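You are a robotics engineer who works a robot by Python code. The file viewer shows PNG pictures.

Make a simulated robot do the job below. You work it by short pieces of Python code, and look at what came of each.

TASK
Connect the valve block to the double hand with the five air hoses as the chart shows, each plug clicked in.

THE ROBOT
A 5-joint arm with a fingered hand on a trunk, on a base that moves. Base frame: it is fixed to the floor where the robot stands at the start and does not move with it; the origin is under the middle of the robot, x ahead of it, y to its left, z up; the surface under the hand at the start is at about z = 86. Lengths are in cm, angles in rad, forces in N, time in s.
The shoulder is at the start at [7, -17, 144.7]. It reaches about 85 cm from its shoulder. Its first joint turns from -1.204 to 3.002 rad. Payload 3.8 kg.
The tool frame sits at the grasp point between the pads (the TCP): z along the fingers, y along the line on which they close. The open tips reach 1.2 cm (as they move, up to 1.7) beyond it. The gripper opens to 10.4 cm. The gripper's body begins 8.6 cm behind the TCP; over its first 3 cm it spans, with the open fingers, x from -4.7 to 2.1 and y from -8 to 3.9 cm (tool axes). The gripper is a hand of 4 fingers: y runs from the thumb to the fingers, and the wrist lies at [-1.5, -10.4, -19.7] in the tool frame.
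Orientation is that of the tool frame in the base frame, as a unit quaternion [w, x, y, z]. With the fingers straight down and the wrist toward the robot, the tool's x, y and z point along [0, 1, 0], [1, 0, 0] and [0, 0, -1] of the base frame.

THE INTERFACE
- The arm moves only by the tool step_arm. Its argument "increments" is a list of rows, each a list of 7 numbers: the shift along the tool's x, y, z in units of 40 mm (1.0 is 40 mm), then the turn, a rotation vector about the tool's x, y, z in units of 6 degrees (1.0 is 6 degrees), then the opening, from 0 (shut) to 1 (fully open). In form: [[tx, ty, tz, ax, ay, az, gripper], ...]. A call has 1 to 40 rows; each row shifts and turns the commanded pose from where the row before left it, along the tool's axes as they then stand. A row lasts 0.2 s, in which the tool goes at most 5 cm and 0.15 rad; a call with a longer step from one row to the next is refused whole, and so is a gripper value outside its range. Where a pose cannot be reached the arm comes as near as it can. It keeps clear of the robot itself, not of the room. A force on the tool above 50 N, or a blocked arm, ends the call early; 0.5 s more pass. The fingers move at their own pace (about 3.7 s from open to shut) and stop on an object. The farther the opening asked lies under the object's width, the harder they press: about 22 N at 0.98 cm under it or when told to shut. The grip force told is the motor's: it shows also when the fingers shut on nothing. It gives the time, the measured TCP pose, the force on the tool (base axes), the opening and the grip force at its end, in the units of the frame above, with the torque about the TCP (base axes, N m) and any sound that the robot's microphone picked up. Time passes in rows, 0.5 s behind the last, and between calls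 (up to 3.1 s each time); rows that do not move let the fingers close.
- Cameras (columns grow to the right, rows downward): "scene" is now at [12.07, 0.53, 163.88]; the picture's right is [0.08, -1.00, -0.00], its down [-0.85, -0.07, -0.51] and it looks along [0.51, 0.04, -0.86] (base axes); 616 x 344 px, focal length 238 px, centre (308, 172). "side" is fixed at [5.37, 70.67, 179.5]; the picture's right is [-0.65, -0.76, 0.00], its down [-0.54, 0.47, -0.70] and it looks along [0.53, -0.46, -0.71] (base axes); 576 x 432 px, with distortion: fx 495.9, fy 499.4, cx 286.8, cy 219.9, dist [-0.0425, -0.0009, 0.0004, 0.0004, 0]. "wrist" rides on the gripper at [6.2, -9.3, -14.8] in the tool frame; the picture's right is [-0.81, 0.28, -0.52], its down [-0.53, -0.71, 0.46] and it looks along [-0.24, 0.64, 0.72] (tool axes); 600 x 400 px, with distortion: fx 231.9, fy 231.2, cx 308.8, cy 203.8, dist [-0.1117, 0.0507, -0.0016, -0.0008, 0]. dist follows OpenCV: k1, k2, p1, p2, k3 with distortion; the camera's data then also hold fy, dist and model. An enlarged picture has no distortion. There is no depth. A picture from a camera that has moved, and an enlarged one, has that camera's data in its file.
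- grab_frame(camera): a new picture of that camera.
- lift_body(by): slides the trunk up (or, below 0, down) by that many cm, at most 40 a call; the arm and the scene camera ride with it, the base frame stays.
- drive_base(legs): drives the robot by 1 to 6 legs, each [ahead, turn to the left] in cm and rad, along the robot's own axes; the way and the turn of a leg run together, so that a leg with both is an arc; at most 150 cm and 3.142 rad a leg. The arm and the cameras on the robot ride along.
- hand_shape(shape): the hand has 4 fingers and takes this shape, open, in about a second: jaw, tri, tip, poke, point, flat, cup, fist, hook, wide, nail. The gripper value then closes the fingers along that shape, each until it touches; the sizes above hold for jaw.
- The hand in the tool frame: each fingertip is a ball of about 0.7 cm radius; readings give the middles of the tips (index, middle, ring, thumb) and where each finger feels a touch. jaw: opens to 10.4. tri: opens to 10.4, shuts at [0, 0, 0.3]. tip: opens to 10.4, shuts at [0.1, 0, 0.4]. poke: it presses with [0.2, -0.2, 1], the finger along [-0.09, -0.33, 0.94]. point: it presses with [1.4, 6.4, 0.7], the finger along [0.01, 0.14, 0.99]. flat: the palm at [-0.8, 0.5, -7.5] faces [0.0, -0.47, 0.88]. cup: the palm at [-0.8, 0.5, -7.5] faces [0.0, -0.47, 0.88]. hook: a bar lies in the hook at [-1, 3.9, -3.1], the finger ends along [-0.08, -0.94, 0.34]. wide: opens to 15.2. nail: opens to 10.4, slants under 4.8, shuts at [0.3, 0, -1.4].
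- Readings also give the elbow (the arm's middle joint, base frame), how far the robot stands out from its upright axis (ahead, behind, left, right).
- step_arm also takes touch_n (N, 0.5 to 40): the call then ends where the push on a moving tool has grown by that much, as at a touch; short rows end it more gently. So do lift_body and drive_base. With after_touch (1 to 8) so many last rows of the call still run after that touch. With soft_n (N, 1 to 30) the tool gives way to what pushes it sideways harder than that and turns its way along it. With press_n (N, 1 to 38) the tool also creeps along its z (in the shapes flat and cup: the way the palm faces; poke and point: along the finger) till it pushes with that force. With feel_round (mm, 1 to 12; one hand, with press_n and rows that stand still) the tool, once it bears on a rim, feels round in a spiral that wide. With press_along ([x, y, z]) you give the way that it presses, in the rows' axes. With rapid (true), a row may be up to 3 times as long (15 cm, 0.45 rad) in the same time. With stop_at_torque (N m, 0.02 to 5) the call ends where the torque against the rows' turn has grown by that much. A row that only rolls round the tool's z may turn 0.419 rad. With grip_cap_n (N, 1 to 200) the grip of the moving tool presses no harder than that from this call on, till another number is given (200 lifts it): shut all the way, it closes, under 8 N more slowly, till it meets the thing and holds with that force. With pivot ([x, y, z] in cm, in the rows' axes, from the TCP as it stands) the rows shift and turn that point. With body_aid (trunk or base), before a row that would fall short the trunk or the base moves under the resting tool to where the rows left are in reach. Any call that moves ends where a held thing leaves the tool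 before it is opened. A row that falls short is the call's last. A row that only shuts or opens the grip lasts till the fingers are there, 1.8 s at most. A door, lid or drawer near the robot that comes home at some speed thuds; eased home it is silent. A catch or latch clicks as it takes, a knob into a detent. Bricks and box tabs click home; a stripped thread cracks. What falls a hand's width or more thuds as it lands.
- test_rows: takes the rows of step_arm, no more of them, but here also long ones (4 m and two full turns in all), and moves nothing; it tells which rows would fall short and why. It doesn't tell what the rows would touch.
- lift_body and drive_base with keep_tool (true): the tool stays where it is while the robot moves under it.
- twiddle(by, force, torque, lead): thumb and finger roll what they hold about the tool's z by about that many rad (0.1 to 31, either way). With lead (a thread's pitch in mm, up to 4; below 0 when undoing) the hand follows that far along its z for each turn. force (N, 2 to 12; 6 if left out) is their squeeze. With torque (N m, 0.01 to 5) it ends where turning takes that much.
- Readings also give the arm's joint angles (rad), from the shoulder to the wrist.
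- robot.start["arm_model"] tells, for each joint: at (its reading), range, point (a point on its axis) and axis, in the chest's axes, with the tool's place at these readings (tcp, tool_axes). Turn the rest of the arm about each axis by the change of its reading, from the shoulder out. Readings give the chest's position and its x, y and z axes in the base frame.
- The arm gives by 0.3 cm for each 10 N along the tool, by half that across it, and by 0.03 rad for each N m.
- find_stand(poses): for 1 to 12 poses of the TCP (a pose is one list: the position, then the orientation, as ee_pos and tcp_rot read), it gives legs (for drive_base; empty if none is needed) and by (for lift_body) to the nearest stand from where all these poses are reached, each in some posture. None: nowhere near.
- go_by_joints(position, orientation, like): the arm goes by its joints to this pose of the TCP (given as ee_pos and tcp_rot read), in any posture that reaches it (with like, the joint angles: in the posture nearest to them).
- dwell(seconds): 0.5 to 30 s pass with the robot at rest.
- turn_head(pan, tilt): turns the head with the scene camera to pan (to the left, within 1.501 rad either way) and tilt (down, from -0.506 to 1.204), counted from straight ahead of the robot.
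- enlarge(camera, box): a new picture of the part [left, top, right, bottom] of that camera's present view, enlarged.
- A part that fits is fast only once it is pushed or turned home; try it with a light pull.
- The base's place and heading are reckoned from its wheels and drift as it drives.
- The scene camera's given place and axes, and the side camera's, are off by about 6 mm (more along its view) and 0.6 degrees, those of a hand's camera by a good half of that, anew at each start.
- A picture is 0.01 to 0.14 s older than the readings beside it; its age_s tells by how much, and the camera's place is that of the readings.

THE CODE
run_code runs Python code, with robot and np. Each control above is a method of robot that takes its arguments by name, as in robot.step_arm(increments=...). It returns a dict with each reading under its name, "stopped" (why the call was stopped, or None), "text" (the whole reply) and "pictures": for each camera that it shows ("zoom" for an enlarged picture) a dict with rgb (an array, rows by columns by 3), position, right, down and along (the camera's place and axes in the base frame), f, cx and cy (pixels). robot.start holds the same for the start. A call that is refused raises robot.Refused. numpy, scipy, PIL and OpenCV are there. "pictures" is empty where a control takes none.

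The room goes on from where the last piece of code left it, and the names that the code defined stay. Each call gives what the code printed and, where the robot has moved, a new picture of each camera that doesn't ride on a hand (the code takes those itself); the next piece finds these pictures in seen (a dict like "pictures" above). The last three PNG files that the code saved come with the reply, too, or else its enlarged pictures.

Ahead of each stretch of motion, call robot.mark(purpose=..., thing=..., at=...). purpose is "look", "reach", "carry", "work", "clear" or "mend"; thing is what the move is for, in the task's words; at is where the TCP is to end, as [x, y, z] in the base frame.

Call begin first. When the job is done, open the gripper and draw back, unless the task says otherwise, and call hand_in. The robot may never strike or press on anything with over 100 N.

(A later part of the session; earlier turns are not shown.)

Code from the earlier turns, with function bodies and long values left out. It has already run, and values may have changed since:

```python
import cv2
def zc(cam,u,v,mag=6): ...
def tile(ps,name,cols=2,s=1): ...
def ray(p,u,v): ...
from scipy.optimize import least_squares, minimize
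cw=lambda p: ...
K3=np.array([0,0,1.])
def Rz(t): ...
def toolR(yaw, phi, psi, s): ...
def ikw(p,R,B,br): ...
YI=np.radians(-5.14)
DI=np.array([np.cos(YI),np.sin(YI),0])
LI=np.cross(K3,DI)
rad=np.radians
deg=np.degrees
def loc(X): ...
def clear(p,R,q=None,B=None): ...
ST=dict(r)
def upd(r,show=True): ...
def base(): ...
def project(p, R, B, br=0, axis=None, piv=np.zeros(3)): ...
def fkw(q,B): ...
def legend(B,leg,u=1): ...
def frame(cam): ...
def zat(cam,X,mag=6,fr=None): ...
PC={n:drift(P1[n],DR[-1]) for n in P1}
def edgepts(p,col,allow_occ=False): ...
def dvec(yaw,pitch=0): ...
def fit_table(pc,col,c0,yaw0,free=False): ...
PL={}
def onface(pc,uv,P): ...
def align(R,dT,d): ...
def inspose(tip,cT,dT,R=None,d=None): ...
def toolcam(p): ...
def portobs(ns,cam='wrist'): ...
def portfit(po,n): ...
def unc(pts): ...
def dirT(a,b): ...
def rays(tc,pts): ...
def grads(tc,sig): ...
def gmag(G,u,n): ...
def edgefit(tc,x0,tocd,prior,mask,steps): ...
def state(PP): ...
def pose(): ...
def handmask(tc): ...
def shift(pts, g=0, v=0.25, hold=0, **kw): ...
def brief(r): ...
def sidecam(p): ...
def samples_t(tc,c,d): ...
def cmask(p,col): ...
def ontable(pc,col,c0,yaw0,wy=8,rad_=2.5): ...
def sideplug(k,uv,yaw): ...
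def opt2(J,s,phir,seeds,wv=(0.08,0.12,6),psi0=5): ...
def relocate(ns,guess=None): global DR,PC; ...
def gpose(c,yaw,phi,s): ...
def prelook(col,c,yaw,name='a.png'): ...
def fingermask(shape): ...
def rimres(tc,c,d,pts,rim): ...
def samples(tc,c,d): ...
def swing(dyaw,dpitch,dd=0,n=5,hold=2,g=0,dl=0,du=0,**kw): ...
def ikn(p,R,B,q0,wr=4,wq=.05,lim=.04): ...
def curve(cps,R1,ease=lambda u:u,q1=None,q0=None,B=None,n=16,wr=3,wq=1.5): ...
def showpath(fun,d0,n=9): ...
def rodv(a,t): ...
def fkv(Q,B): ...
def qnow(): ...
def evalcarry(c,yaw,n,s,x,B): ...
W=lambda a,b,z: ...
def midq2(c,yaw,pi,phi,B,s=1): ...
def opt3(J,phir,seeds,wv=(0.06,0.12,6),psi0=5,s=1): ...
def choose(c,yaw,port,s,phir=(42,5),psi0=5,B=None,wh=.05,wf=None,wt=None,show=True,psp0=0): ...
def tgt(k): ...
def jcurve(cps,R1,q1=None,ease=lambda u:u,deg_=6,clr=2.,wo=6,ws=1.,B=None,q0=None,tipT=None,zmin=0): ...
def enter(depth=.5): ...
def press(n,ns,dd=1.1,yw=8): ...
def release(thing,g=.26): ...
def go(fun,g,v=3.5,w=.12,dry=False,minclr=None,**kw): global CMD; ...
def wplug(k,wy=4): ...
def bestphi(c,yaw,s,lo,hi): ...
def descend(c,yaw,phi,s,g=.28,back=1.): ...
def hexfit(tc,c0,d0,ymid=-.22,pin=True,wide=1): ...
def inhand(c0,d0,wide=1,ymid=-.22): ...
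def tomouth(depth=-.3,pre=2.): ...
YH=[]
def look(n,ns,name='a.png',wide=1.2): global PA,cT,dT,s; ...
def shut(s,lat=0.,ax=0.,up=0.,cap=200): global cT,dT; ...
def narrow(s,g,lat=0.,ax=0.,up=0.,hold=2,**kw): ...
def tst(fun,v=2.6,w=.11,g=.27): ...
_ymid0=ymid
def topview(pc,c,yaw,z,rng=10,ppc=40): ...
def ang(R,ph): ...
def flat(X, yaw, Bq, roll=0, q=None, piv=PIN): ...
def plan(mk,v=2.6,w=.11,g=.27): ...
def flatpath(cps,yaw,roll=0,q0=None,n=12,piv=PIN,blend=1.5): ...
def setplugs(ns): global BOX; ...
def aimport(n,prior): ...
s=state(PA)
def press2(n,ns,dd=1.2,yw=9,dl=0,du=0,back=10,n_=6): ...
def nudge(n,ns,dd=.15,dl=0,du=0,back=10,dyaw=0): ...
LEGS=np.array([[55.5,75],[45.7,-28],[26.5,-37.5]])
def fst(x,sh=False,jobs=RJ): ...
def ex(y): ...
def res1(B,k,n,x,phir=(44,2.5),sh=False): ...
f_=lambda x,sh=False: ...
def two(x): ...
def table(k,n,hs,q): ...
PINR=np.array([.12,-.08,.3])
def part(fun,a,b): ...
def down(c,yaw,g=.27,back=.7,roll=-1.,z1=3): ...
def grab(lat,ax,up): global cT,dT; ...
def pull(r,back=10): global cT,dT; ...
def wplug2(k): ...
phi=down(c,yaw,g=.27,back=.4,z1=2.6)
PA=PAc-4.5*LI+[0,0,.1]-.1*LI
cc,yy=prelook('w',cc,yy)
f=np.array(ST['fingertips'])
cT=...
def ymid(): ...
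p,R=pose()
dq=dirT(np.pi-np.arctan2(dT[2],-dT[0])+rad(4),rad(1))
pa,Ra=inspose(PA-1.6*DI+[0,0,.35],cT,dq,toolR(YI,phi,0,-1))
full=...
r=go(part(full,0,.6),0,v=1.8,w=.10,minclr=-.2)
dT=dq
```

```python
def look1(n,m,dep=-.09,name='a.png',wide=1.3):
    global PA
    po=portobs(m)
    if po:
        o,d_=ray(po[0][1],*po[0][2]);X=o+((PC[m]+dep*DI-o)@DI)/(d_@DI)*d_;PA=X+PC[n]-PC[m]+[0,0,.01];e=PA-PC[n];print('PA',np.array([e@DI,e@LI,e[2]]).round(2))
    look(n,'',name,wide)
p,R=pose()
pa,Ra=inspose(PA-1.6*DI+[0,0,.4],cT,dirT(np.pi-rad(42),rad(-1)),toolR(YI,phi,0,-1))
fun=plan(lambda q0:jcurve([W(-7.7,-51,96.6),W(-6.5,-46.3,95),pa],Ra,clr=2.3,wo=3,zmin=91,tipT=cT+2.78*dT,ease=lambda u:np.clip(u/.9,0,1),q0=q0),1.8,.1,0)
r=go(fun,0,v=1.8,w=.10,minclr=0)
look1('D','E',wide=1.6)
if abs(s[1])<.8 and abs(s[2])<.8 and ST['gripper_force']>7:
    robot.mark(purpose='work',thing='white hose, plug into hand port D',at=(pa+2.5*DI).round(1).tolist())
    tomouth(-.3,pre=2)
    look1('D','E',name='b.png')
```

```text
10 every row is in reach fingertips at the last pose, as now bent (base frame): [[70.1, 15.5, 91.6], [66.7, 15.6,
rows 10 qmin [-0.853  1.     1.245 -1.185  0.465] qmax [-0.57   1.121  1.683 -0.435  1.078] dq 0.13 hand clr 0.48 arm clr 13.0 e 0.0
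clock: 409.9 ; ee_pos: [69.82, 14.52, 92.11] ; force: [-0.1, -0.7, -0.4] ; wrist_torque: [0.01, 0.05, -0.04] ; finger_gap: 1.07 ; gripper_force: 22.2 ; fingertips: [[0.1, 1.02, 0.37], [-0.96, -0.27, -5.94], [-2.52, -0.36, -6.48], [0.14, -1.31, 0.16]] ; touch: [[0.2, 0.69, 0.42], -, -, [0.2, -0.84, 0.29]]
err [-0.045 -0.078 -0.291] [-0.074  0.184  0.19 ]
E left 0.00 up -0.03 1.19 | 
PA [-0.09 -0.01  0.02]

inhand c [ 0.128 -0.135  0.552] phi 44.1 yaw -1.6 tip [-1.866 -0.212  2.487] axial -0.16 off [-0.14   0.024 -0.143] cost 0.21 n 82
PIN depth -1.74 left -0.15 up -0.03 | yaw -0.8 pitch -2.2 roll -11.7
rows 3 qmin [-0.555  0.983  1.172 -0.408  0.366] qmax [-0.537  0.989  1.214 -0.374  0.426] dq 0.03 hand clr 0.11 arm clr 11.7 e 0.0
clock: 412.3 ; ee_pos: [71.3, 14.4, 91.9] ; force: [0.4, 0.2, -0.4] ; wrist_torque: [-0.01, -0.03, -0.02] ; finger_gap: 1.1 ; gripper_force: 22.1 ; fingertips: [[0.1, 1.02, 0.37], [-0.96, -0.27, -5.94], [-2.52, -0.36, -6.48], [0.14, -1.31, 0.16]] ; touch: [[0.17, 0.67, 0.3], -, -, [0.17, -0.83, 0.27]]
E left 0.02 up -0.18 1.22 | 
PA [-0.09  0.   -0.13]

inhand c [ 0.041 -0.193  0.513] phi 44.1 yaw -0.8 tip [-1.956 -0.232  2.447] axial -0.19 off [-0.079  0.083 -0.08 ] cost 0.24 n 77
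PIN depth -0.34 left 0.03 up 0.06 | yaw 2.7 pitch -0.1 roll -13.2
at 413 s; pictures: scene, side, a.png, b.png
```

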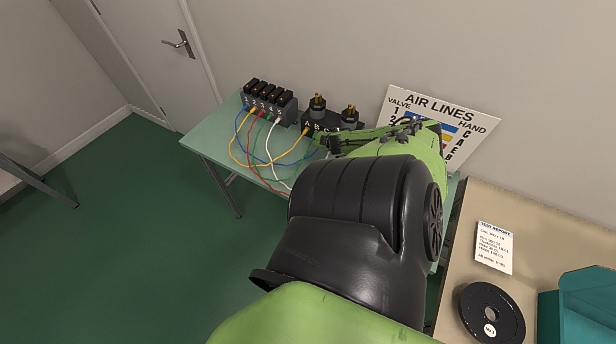

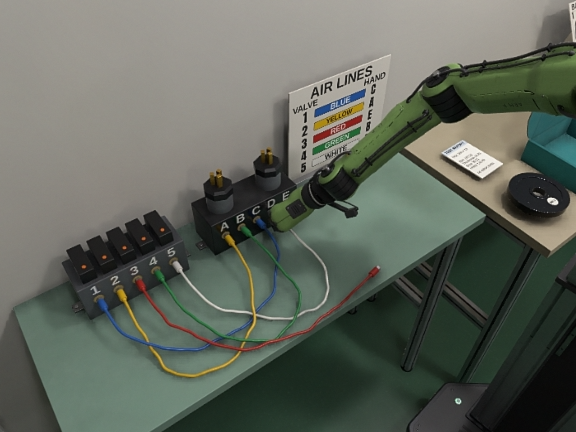

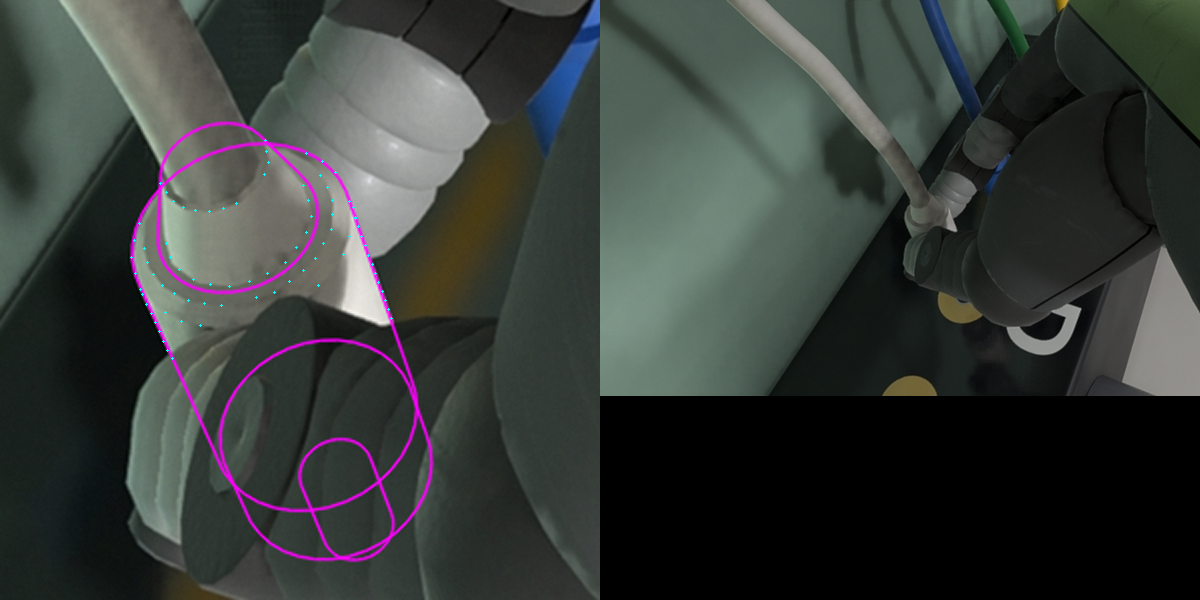

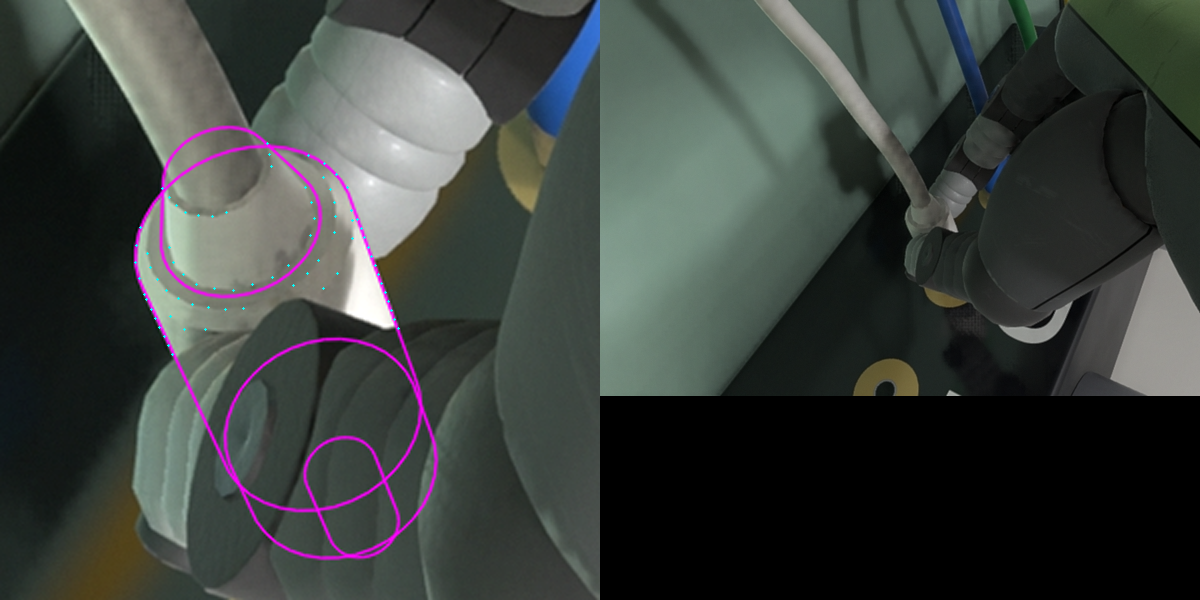

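```python
r=enter(.6)
look1('D','E')
```

```text
clock: 414.3 ; ee_pos: [71.89, 14.27, 91.93] ; force: [-2.5, -0.6, 0.2] ; wrist_torque: [-0.02, 0.03, 0.0] ; finger_gap: 1.08 ; gripper_force: 22.0 ; fingertips: [[0.1, 1.02, 0.37], [-0.96, -0.27, -5.94], [-2.52, -0.36, -6.48], [0.14, -1.31, 0.16]] ; touch: [[0.2, 0.61, 0.3], -, -, [0.19, -0.82, 0.29]] ; stopped in row 5: the force on the tool changed by as much as was asked; the commanded pose now lies on the row's line, as far along as the tool got
E left -0.01 up -0.04 1.22 | 
PA [-0.09 -0.03  0.01]

inhand c [ 0.068 -0.212  0.492] phi 42.8 yaw -1.6 tip [-1.97  -0.291  2.382] axial -0.16 off [-0.083  0.094 -0.086] cost 0.20 n 74
PIN depth 0.31 left -0.03 up 0.01 | yaw 2.1 pitch 1.4 roll -12.7
at 414 s; pictures: scene, side, a.png
```

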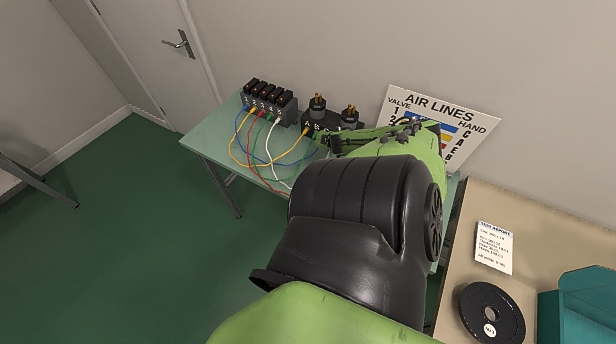

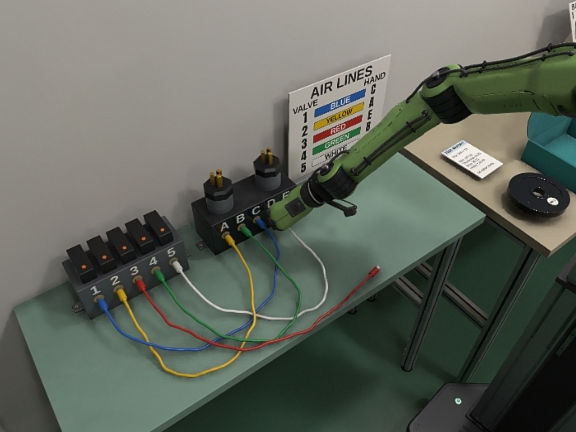

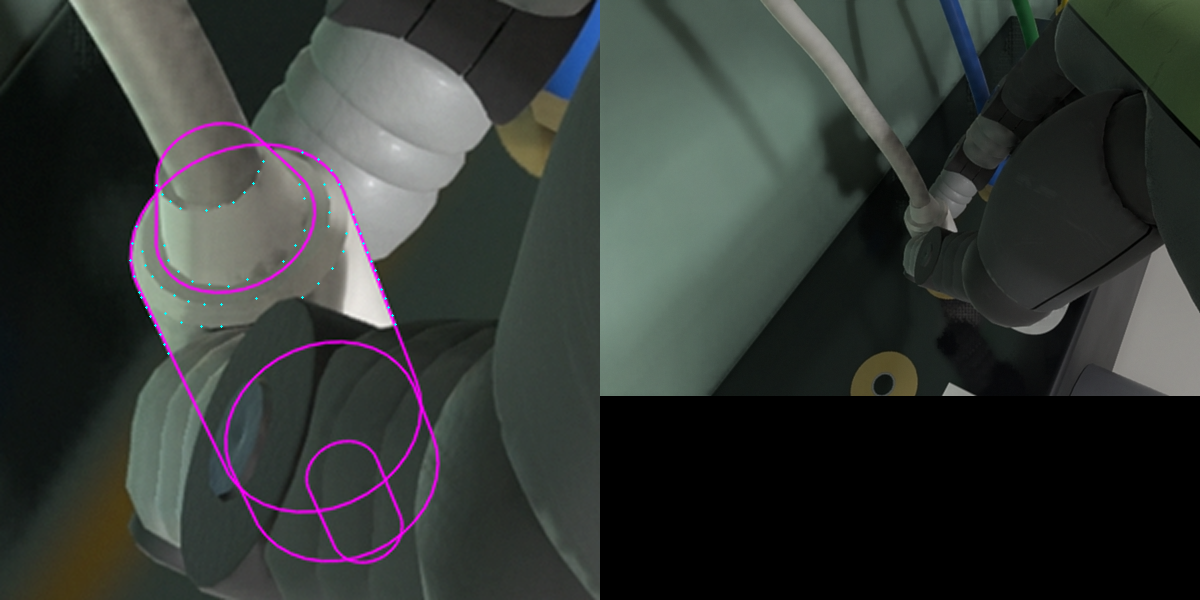

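```python
press2('D','',dd=1.35,yw=6,dl=-.01,du=.12,back=8)
look1('D','E')
```

```text
rows 8 qmin [-0.52   0.977  1.045 -0.317  0.296] qmax [-0.516  0.986  1.118 -0.173  0.343] dq 0.03 hand clr -0.08 arm clr 9.3 e 0.0
clock: 416.0 ; ee_pos: [72.67, 14.46, 92.15] ; force: [-12.4, -1.1, -0.7] ; mean force: [-11.71, -0.55, 0.29] ; wrist_torque: [-0.03, 0.03, -0.06] ; finger_gap: 1.15 ; gripper_force: 22.6 ; fingertips: [[0.18, 0.85, 0.29], [-0.96, -0.27, -5.94], [-2.52, -0.36, -6.48], [0.47, -1.28, 0.25]] ; touch: [[0.29, 0.66, 0.34], -, -, [0.47, -0.84, 0.28]] ; heard: snap
F axial -11.6 left -1.7 up 0.3
rows 8 qmin [-0.53   0.978  1.082 -0.381  0.323] qmax [-0.513  0.993  1.151 -0.218  0.381] dq 0.03 hand clr -0.35 arm clr 10.0 e 0.0
clock: 417.9 ; ee_pos: [72.06, 14.13, 91.93] ; force: [4.7, -0.7, -0.6] ; mean force: [3.7, -0.39, -0.43] ; wrist_torque: [0.04, -0.04, -0.04] ; finger_gap: 1.08 ; gripper_force: 21.7 ; fingertips: [[0.03, 0.98, 0.24], [-0.96, -0.27, -5.94], [-2.52, -0.36, -6.48], [-0.16, -1.3, 0.26]] ; touch: [[0.06, 0.56, 0.31], -, -, [-0.07, -0.84, 0.39]]
F axial 3.7 left -0.0 up -0.4

inhand c [-0.153 -0.199  0.55 ] phi 43.6 yaw 4.2 tip [-2.161  0.006  2.462] axial -0.35 off [ 0.001  0.101 -0.01 ] cost 0.31 n 64
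PIN depth 0.87 left -0.04 up 0.03 | yaw 5.6 pitch -0.7 roll -12.4
E left -0.08 up 0.00 1.28 | 
PA [-0.09 -0.1   0.06]

inhand c [-0.151 -0.203  0.544] phi 43.6 yaw 4.2 tip [-2.158  0.001  2.456] axial -0.34 off [ 0.003  0.105 -0.008] cost 0.26 n 63
PIN depth 0.87 left 0.02 up -0.01 | yaw 5.6 pitch -0.8 roll -12.4
at 418 s; pictures: scene, side, a.png
```

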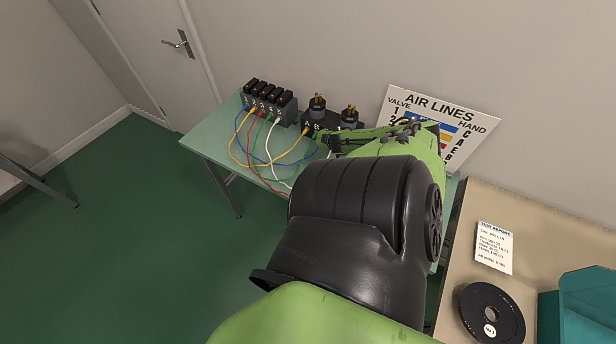

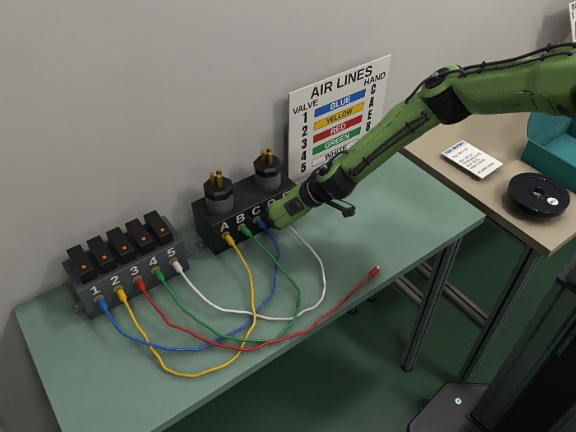

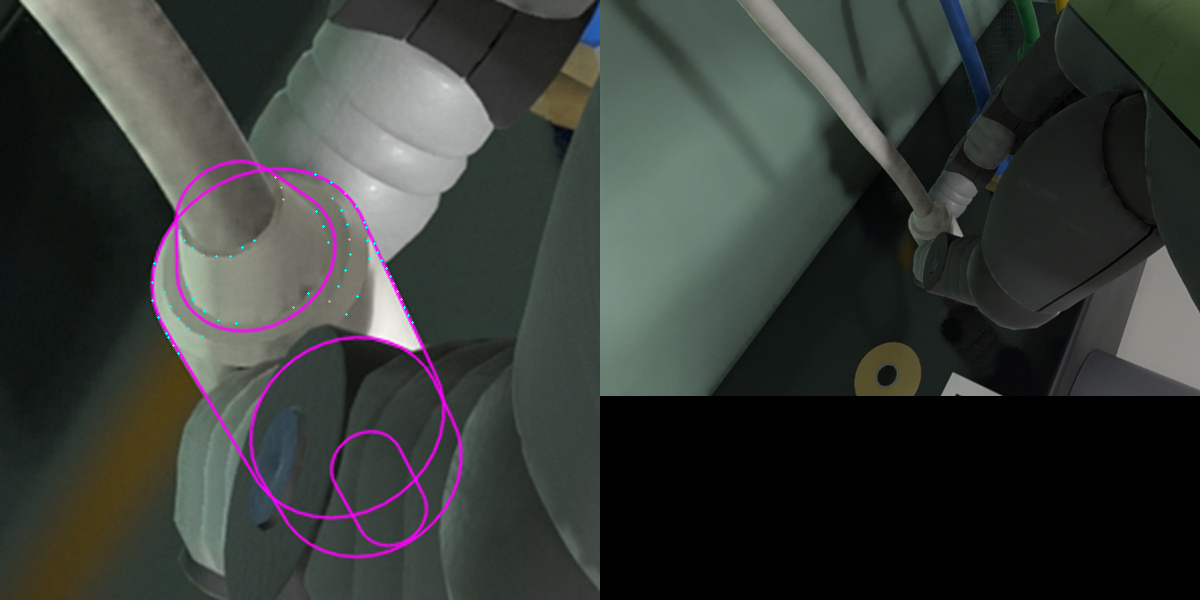

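```python
release('white hose, plug in hand port D',g=.23)
setplugs('12345ABCD')
im=sideplug('rR',(374,272),-85);print(loc(PL['rR'][0]))
B0_=base();c,yaw=PL['rR']
for wf,wt in ((100,1000),(100,2),(.08,1000),(.08,2)):
    def f_(x,sh=False):
        B=legend(np.r_[B0_[:3],x[4]],x[5:7])
        return np.r_[res1(B,'rR','E',x,phir=(44,2.5),sh=sh),x[5]*wf,x[6]*wt,(x[4]-B0_[3])*.08,np.maximum(0,34-np.linalg.norm(LEGS-B[:2],axis=1))*2]
    so=min((least_squares(f_,[.77,0,.05,.05,h,0,0],x_scale=[.1,.1,.1,.1,5,5,.1],max_nfev=60) for h in (145,139)),key=lambda s:s.cost)
    print('cost %.1f'%so.cost,so.x[4:]);f_(so.x,True)
tile([im,frame('wrist')],'a.png',2,1.2)
```

```text
clock: 420.1 ; ee_pos: [72.25, 14.07, 91.78] ; force: [0.7, 0.0, 0.5] ; mean force: [0.53, 0.24, -0.24] ; wrist_torque: [0.02, 0.0, 0.0] ; finger_gap: 2.59 ; gripper_force: 0.1 ; fingertips: [[0.02, 1.86, 0.29], [-0.93, -0.4, -4.98], [-2.51, -0.65, -5.69], [-0.12, -1.98, 0.3]]
r [46.809  5.716 86.7  ] yaw -84.7 cost 1.64 n 127
[[-26.949 -56.429  86.7  ]]
cost 13.0 [141.65   0.     0.  ]
    [-0.4   0.61  1.72 -1.86  1.34] -0.001    [-0.96  1.29  1.2  -0.07  0.83] -0.0001  mid 0.96 rR [36.7  5.6 13.6 15.7] 141.6
cost 3.3 [148.301  -0.      0.228]
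    [-0.45  0.55  1.38 -1.68  1.52] -0.0001    [-0.81  0.96  0.85  0.    0.57] -0.0001  mid 0.79 rR [41.9  0.4 18.6 20.9] 148.3
cost 12.0 [142.334   2.557   0.   ]
    [-0.47  0.61  1.73 -1.82  1.38] -0.001    [-1.    1.28  1.21 -0.09  0.8 ] -0.0001  mid 0.95 rR [37.4  5.3 16.3 18.7] 142.3
cost 2.9 [148.3    -2.294   0.243]
    [-0.4   0.55  1.34 -1.7   1.51] -0.0001    [-0.78  0.96  0.84 -0.    0.58] -0.0001  mid 0.79 rR [42.   0.4 17.3 19.4] 148.3
at 420 s; pictures: scene, side, a.png
```

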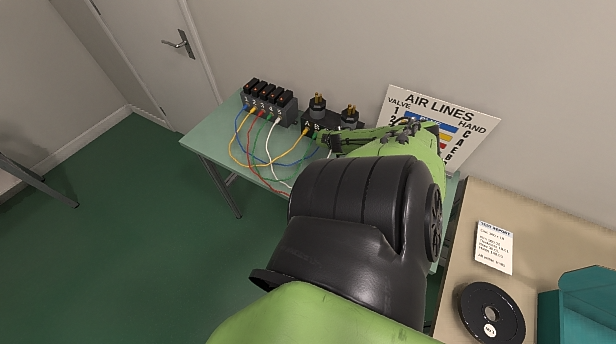

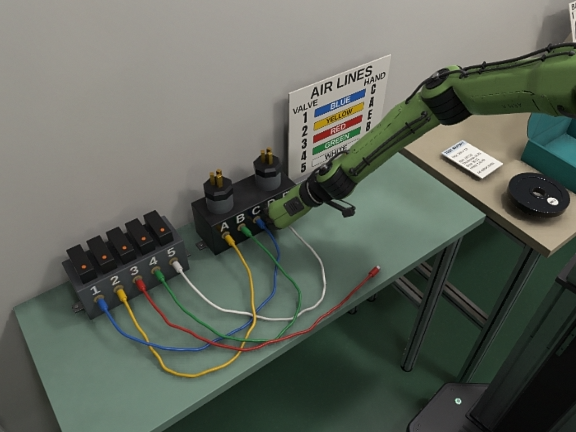

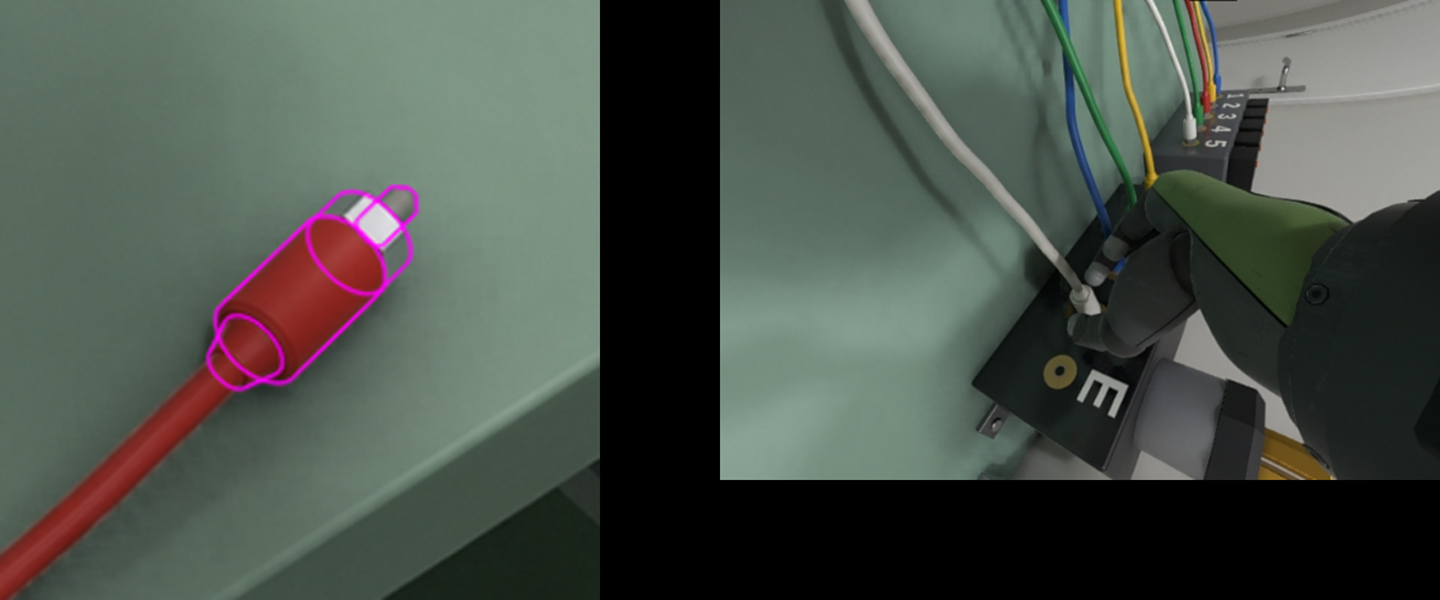

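```python
for dy in (0,-4,-8):
  for h in (146,144,142,140,138):
    Bq=np.r_[B0_[:3],h];o=flat(c+[0,0,.1],yaw+rad(dy),Bq,rad(-1),np.array([-.3,.6,1.7,-2,1.3]),PINR)
    print(dy,h,o[0].round(2),o[1],o[2])
def rect(pc,X0,ppc=50,bl=(3,-5),zl=(-6.5,5.5)):
    b,z=np.meshgrid(np.linspace(bl[0],bl[1],int((bl[0]-bl[1])*ppc)+1),np.linspace(zl[1],zl[0],int((zl[1]-zl[0])*ppc)+1))
    Y=X0+b[...,None]*LI+z[...,None]*K3-np.array(pc['position']);w=Y@np.array(pc['along'])
    u=pc['cx']+pc['f']*(Y@np.array(pc['right']))/w;v=pc['cy']+pc['f']*(Y@np.array(pc['down']))/w
    return cv2.remap(np.ascontiguousarray(pc['rgb']),u.astype('f4'),v.astype('f4'),cv2.INTER_CUBIC)
po=portobs('E');o_,d_=ray(po[0][1],*po[0][2]);XE=o_+((PC['E']-.09*DI-o_)@DI)/(d_@DI)*d_
REF=rect(cw(zat('wrist',XE-1*LI-[0,0,.5],3)),XE)
tile([np.clip(REF*2.,0,255).astype('uint8')],'a.png',1,1.2)
```

```text
0 146 [-0.61  0.64  1.76 -1.43  1.73] 14.1 0.372
0 144 [-0.64  0.67  1.84 -1.49  1.75] 14.5 0.069
0 142 [-0.58  0.67  1.86 -1.66  1.65] 21.1 0.0
0 140 [-0.51  0.66  1.87 -1.83  1.52] 29.0 0.0
0 138 [-0.46  0.67  1.88 -1.95  1.44] 34.2 0.0
-4 146 [-0.57  0.62  1.74 -1.49  1.75] 15.2 0.153
-4 144 [-0.6   0.65  1.82 -1.55  1.77] 15.4 0.002
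-4 142 [-0.48  0.63  1.79 -1.79  1.57] 27.5 0.0
-4 140 [-0.43  0.63  1.79 -1.92  1.48] 33.3 0.0
-4 138 [-0.4   0.64  1.81 -2.02  1.41] 37.8 0.0
-8 146 [-0.53  0.6   1.72 -1.55  1.77] 16.4 0.024
-8 144 [-0.45  0.6   1.7  -1.75  1.62] 26.0 0.0
-8 142 [-0.39  0.6   1.7  -1.88  1.51] 32.8 0.0
-8 140 [-0.35  0.61  1.71 -1.99  1.44] 37.6 0.0
-8 138 [-0.33  0.62  1.73 -2.08  1.38] 41.5 0.0
E left 0.02 up -0.05 1.25 |
at 420 s; pictures: a.png
```

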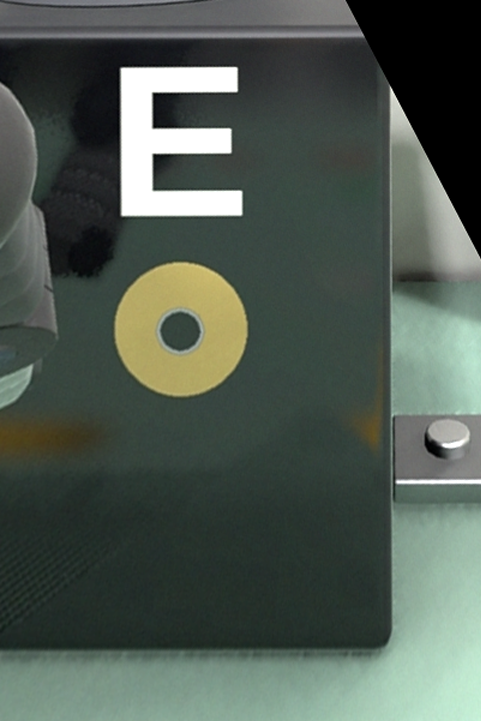

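```python
for a_,t_ in ((0,.12),(0,.16),(0,.2),(-3,.12),(-3,.16),(-3,.2),(0,.24)):
    Bt=legend(B0_,[a_,t_]);out=[]
    for h in np.arange(148,138,-.5):
        o=flat(c+[0,0,.1],yaw,np.r_[Bt[:3],h],rad(-1),np.array([-.3,.6,1.5,-1.9,1.3]),PINR)
        if o[1]>=42: break
    for yw,dp in ((2,-.3),(10,1.2)):
        D=Rz(rad(yw))@DI;ph=rad(39);dq=dirT(np.pi-ph,0);Bq=np.r_[Bt[:3],148.3]
        try:
            pi_,Ri=project(PC['E']+dp*DI,align(toolR(YI,ph,0,-1),dq,D),Bq,axis=D,piv=np.array([.2,0,.45])+2.78*dq)
            out+=[ikw(pi_,Ri,Bq,0)[0].round(2),deg(np.arcsin(Ri[2,1])).round(1),clear(pi_,Ri)[[0,1,5]].round(1)]
        except Exception: out+=['x']
    print(a_,t_,np.linalg.norm(LEGS-Bt[:2],axis=1).min().round(1),h,o[0].round(2),o[1],*out)
```

```text
0 0.12 35.8 142.0 [-0.45  0.62  1.64 -1.91  1.42] 42.9 [-0.76  1.    1.08 -0.26  0.63] -17.1 [-0.1  0.9  2.7] [-0.75  0.99  0.97 -0.08  0.5 ] -18.4 [0.5 0.5 1.5]
0 0.16 35.8 144.5 [-0.45  0.59  1.54 -1.83  1.45] 43.0 [-0.8   1.    1.06 -0.25  0.68] -18.4 [-0.1  0.8  2.7] [-0.79  0.99  0.95 -0.08  0.54] -20.1 [0.5 0.4 1.5]
0 0.2 35.8 147.0 [-0.44  0.57  1.43 -1.74  1.48] 42.8 [-0.84  1.    1.04 -0.24  0.72] -19.6 [-0.1  0.7  2.8] [-0.82  0.99  0.93 -0.08  0.57] -21.7 [0.5 0.3 1.5]
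-3 0.12 33.5 140.5 [-0.38  0.63  1.65 -1.97  1.39] 42.5 [-0.68  0.99  1.06 -0.26  0.6 ] -14.4 [-0.   1.1  2.7] [-0.68  0.98  0.95 -0.07  0.48] -15.2 [0.5 0.6 1.4]
-3 0.16 33.4 143.0 [-0.38  0.6   1.55 -1.89  1.41] 43.0 [-0.73  0.99  1.05 -0.26  0.65] -15.8 [-0.1  1.   2.7] [-0.72  0.99  0.94 -0.08  0.52] -17.1 [0.5 0.5 1.5]
-3 0.2 33.4 146.0 [-0.38  0.58  1.44 -1.79  1.46] 42.1 [-0.78  1.    1.04 -0.25  0.7 ] -17.0 [-0.1  0.9  2.7] [-0.76  0.99  0.93 -0.08  0.56] -18.8 [0.5 0.4 1.5]
0 0.24 35.8 148.0 [-0.41  0.55  1.33 -1.73  1.46] 46.5 [-0.88  0.99  1.02 -0.23  0.76] -20.8 [-0.1  0.6  2.8] [-0.86  0.98  0.91 -0.07  0.6 ] -23.0 [0.4 0.3 1.6]
at 420 s; pictures: none, as the robot has not moved
```

```python
Bq=legend(base(),[0,.2]);d=dvec(yaw);p,R=pose()
og=flat(c+[0,0,.1],yaw,Bq,rad(-1),np.array([-.44,.57,1.43,-1.74,1.48]),PINR);print(og)
qh=ikn(c+[0,0,5.5],fkw(og[0],Bq)[1],Bq,og[0],wr=8,wq=.01);print(qh);ph_,Rh=fkw(qh,base())
fun=plan(lambda q0:jcurve([p+[-1,0,5.5],W(-9,-50,99),ph_+[4,3,3],ph_],Rh,q1=qh,clr=2.4,wo=4,zmin=91,ease=lambda u:np.clip((u-.08)/.92,0,1),q0=q0),2.6,.11,.23)
showpath(fun,dirT(np.pi-rad(44),0),8)
robot.mark(purpose='reach',thing='red hose, hand-side plug',at=(c+[0,0,.4]).round(1).tolist())
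r=go(fun,lambda u:np.where(u<.35,.25,.27),v=2.6,w=.11,minclr=-1.)
r=upd(robot.drive_base(legs=[[0,.2]]),False);brief(r);print(base())
im=wplug('rR');tile([im,frame('wrist'),zat('side',PC['C']-2*DI)],'a.png',3,1)
```

```text
(array([-0.433,  0.571,  1.437, -1.781,  1.456]), np.float64(44.8), np.float64(0.0))
[-0.518  0.633  1.651 -1.949  1.479]
17 every row is in reach fingertips at the last pose, as now bent (base frame): [[51.0, -3.7, 91.9], [48.7, -0.4,
[ -2.5 -45.6  92. ] [-0.51  0.98  1.13 -0.37  0.38] [ -5.   0. -12.] -0.5
[ -3.6 -46.2  94.6] [-0.6   1.05  1.31 -0.62  0.57] [-12.   1. -12.] 1.0
[ -5.8 -48.2  96. ] [-0.65  1.07  1.47 -0.9   0.75] [-24.   3. -11.] 2.8
[ -9.  -50.8  96.8] [-0.64  1.03  1.6  -1.2   0.9 ] [-37.   3.  -8.] 5.1
[-12.8 -54.3  96.6] [-0.62  0.94  1.69 -1.47  1.04] [-52.   3.  -5.] 7.4
[-16.9 -58.6  95.5] [-0.59  0.84  1.73 -1.68  1.18] [-67.   3.  -3.] 8.3
[-20.8 -62.6  93.9] [-0.56  0.72  1.72 -1.84  1.32] [-81.   3.  -1.] 6.7
[-23.6 -65.3  92.2] [-0.52  0.63  1.65 -1.95  1.48] [-94.   2.   3.] 4.9
rows 17 qmin [-0.651  0.634  1.174 -1.948  0.422] qmax [-0.518  1.067  1.735 -0.42   1.479] dq 0.16 hand clr -0.31 arm clr 11.7 e 0.0
clock: 424.6 ; ee_pos: [49.17, -3.37, 92.18] ; force: [-0.1, 0.5, 0.9] ; wrist_torque: [0.02, -0.02, 0.02] ; finger_gap: 2.46 ; gripper_force: 0.0 ; fingertips: [[-0.03, 2.12, 0.46], [-0.93, -0.41, -4.73], [-2.47, -0.73, -5.53], [0.0, -2.26, 0.27]]
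err [-0.055  0.011 -0.168] [0.137 0.368 0.321]
clock: 425.9 ; ee_pos: [46.69, 5.84, 92.12] ; force: [-0.2, 0.4, -0.2] ; wrist_torque: [0.0, -0.02, -0.02] ; finger_gap: 2.46 ; gripper_force: 0.1 ; fingertips: [[-0.03, 2.12, 0.46], [-0.93, -0.41, -4.73], [-2.47, -0.73, -5.53], [0.0, -2.26, 0.27]]
[  2.35  -11.14    1.801 146.24 ]
r [46.9    5.694 86.7  ] yaw -84.9 cost 0.24 n 128
was [46.809  5.716 86.7  ] -84.7
at 426 s; pictures: scene, side, a.png
```

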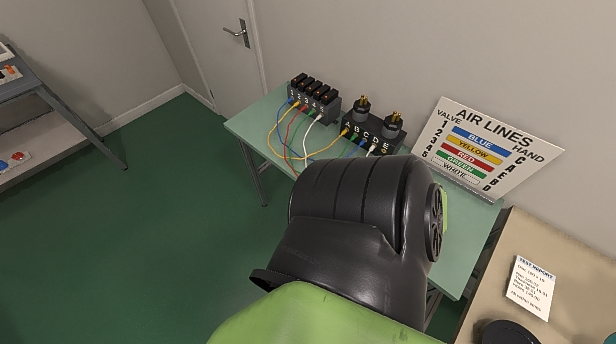

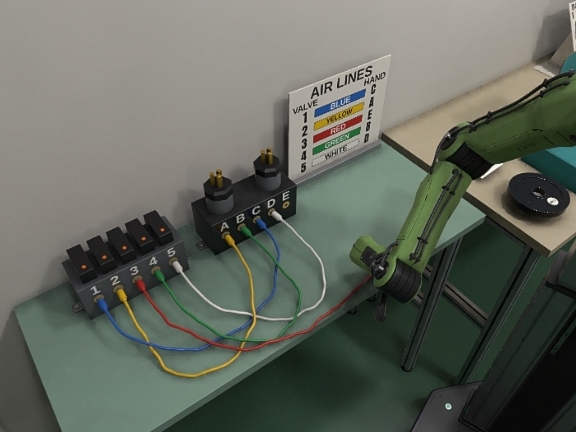

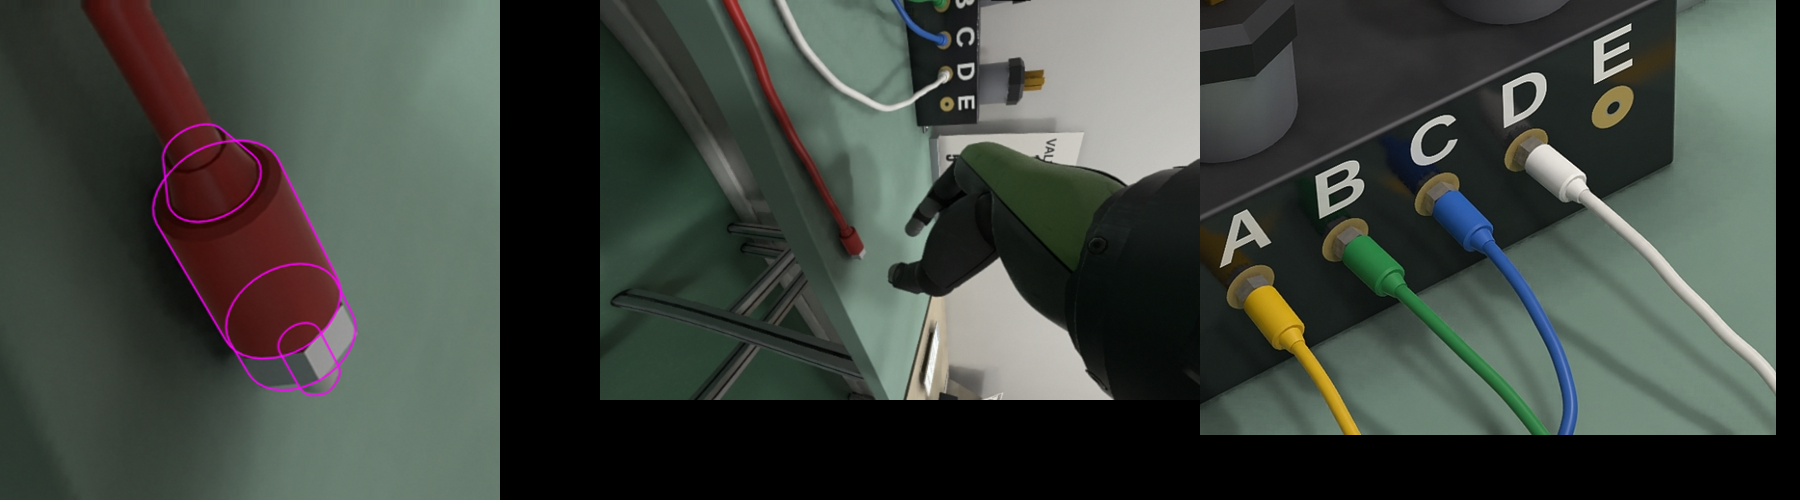

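```python
portobs('E','scene');portobs('E')
c,yaw=PL['rR']
phi=down(c,yaw,g=.27,back=.0,z1=3.2,roll=-.3);print(deg(phi))
cc,yy=prelook('r',c,yaw)
```

```text
E left -0.38 up 0.15 1.02 | 
E left -0.18 up -0.14 1.18 | 
13 every row is in reach fingertips at the last pose, as now bent (base frame): [[49.0, 5.8, 86.8], [46.3, 8.4, 9
rows 13 qmin [-0.514  0.573  1.461 -1.944  1.437] qmax [-0.431  0.628  1.65  -1.777  1.489] dq 0.03 hand clr -0.1 arm clr 13.0 e 0.0
clock: 429.6 ; ee_pos: [46.82, 6.03, 87.26] ; force: [0.8, -0.1, -0.6] ; wrist_torque: [0.01, -0.01, -0.03] ; finger_gap: 2.8 ; gripper_force: 0.1 ; fingertips: [[0.0, 2.08, 0.45], [-0.93, -0.41, -4.73], [-2.47, -0.73, -5.53], [0.0, -2.26, 0.27]]
err [ 0.167 -0.052 -0.045] [-0.383  0.086  0.196]
along -0.03 lat -0.05 up 0.10
43.591051691306575
plug [46.869  5.709 86.823] yaw -85.0 tool [ 0.093 -0.064  0.29 ] dyaw -0.3 axial 0.06 lat -0.09 up 0.00 cost 0.22
at 430 s; pictures: scene, side, a.png
```

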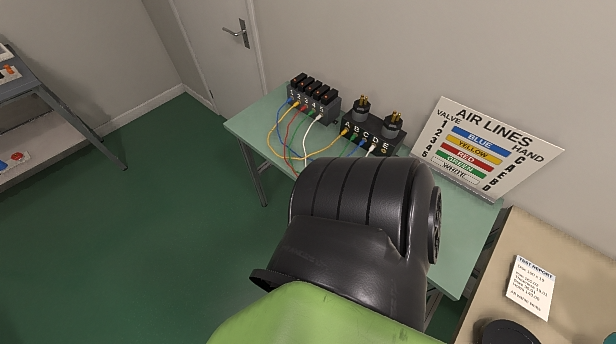

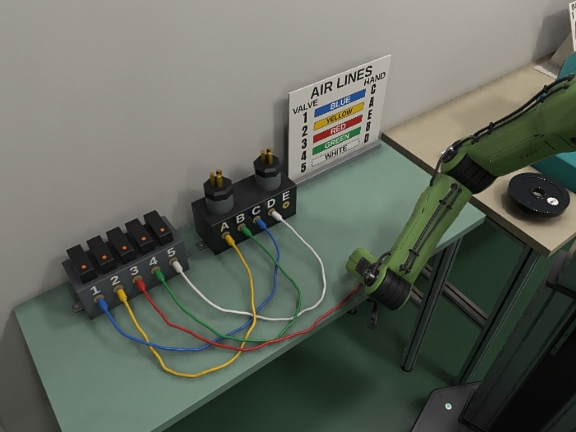

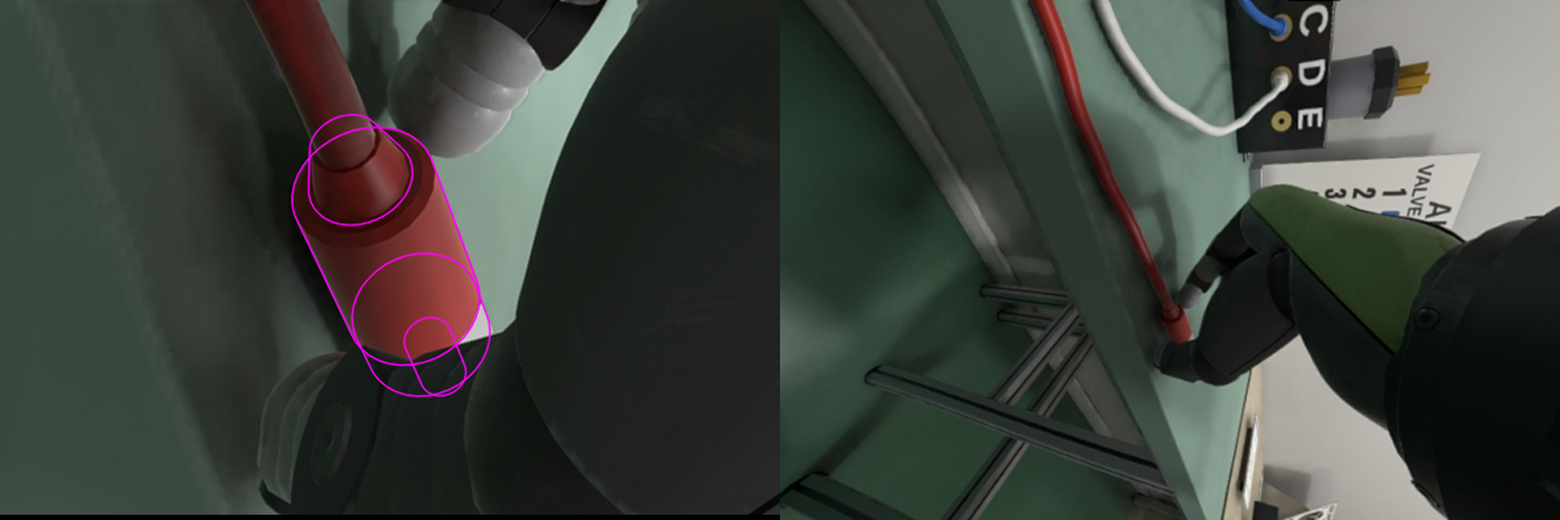

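```python
r=narrow(-1,.18,lat=0,ax=-.05,up=-.11)
f=np.array(ST['fingertips'])
if abs(f[0,1]+f[3,1])<.45:
    ok=shut(-1,lat=0,ax=0,up=-.05 if r['mean force'][2]<1 and f[0,1]<1.45 else 0)
    YH.clear();cT,dT,im=inhand(cT,dT,1.3,ymid())
tile([zc('side',262,325,4)],'b.png',1,1.6)
```

```text
clock: 431.1 ; ee_pos: [46.86, 6.03, 87.2] ; force: [-0.1, 1.2, 1.7] ; mean force: [-0.25, -0.01, 2.01] ; wrist_torque: [0.02, -0.02, -0.02] ; finger_gap: 1.59 ; gripper_force: 0.0 ; fingertips: [[0.02, 1.65, 0.48], [-0.93, -0.41, -4.73], [-2.47, -0.73, -5.53], [0.03, -1.85, 0.45]] ; touch: [[0.31, 1.86, 1.32], -, -, [0.31, -2.21, 1.26]]
clock: 433.3 ; ee_pos: [47.03, 6.06, 87.07] ; force: [0.6, 0.5, 2.7] ; mean force: [0.55, 0.14, 2.79] ; wrist_torque: [0.02, -0.04, 0.03] ; finger_gap: 0.7 ; gripper_force: 22.3 ; fingertips: [[0.1, 1.14, 0.39], [-0.8, -0.33, -5.57], [-2.54, -0.63, -6.42], [0.0, -1.1, 0.35]] ; touch: [[0.13, 0.85, 0.46], -, -, [-0.01, -0.77, 0.32]]
inhand c [ 0.123 -0.054  0.277] phi 44.1 yaw 0.5 tip [-1.872 -0.028  2.212] axial 0.03 off [-0.    -0.166  0.002] cost 0.23 n 91
inhand c [ 0.115 -0.037  0.3  ] phi 44.2 yaw 0.6 tip [-1.878 -0.006  2.238] axial 0.01 off [-0.007 -0.003 -0.008] cost 0.14 n 92
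at 433 s; pictures: scene, side, a.png, b.png
```

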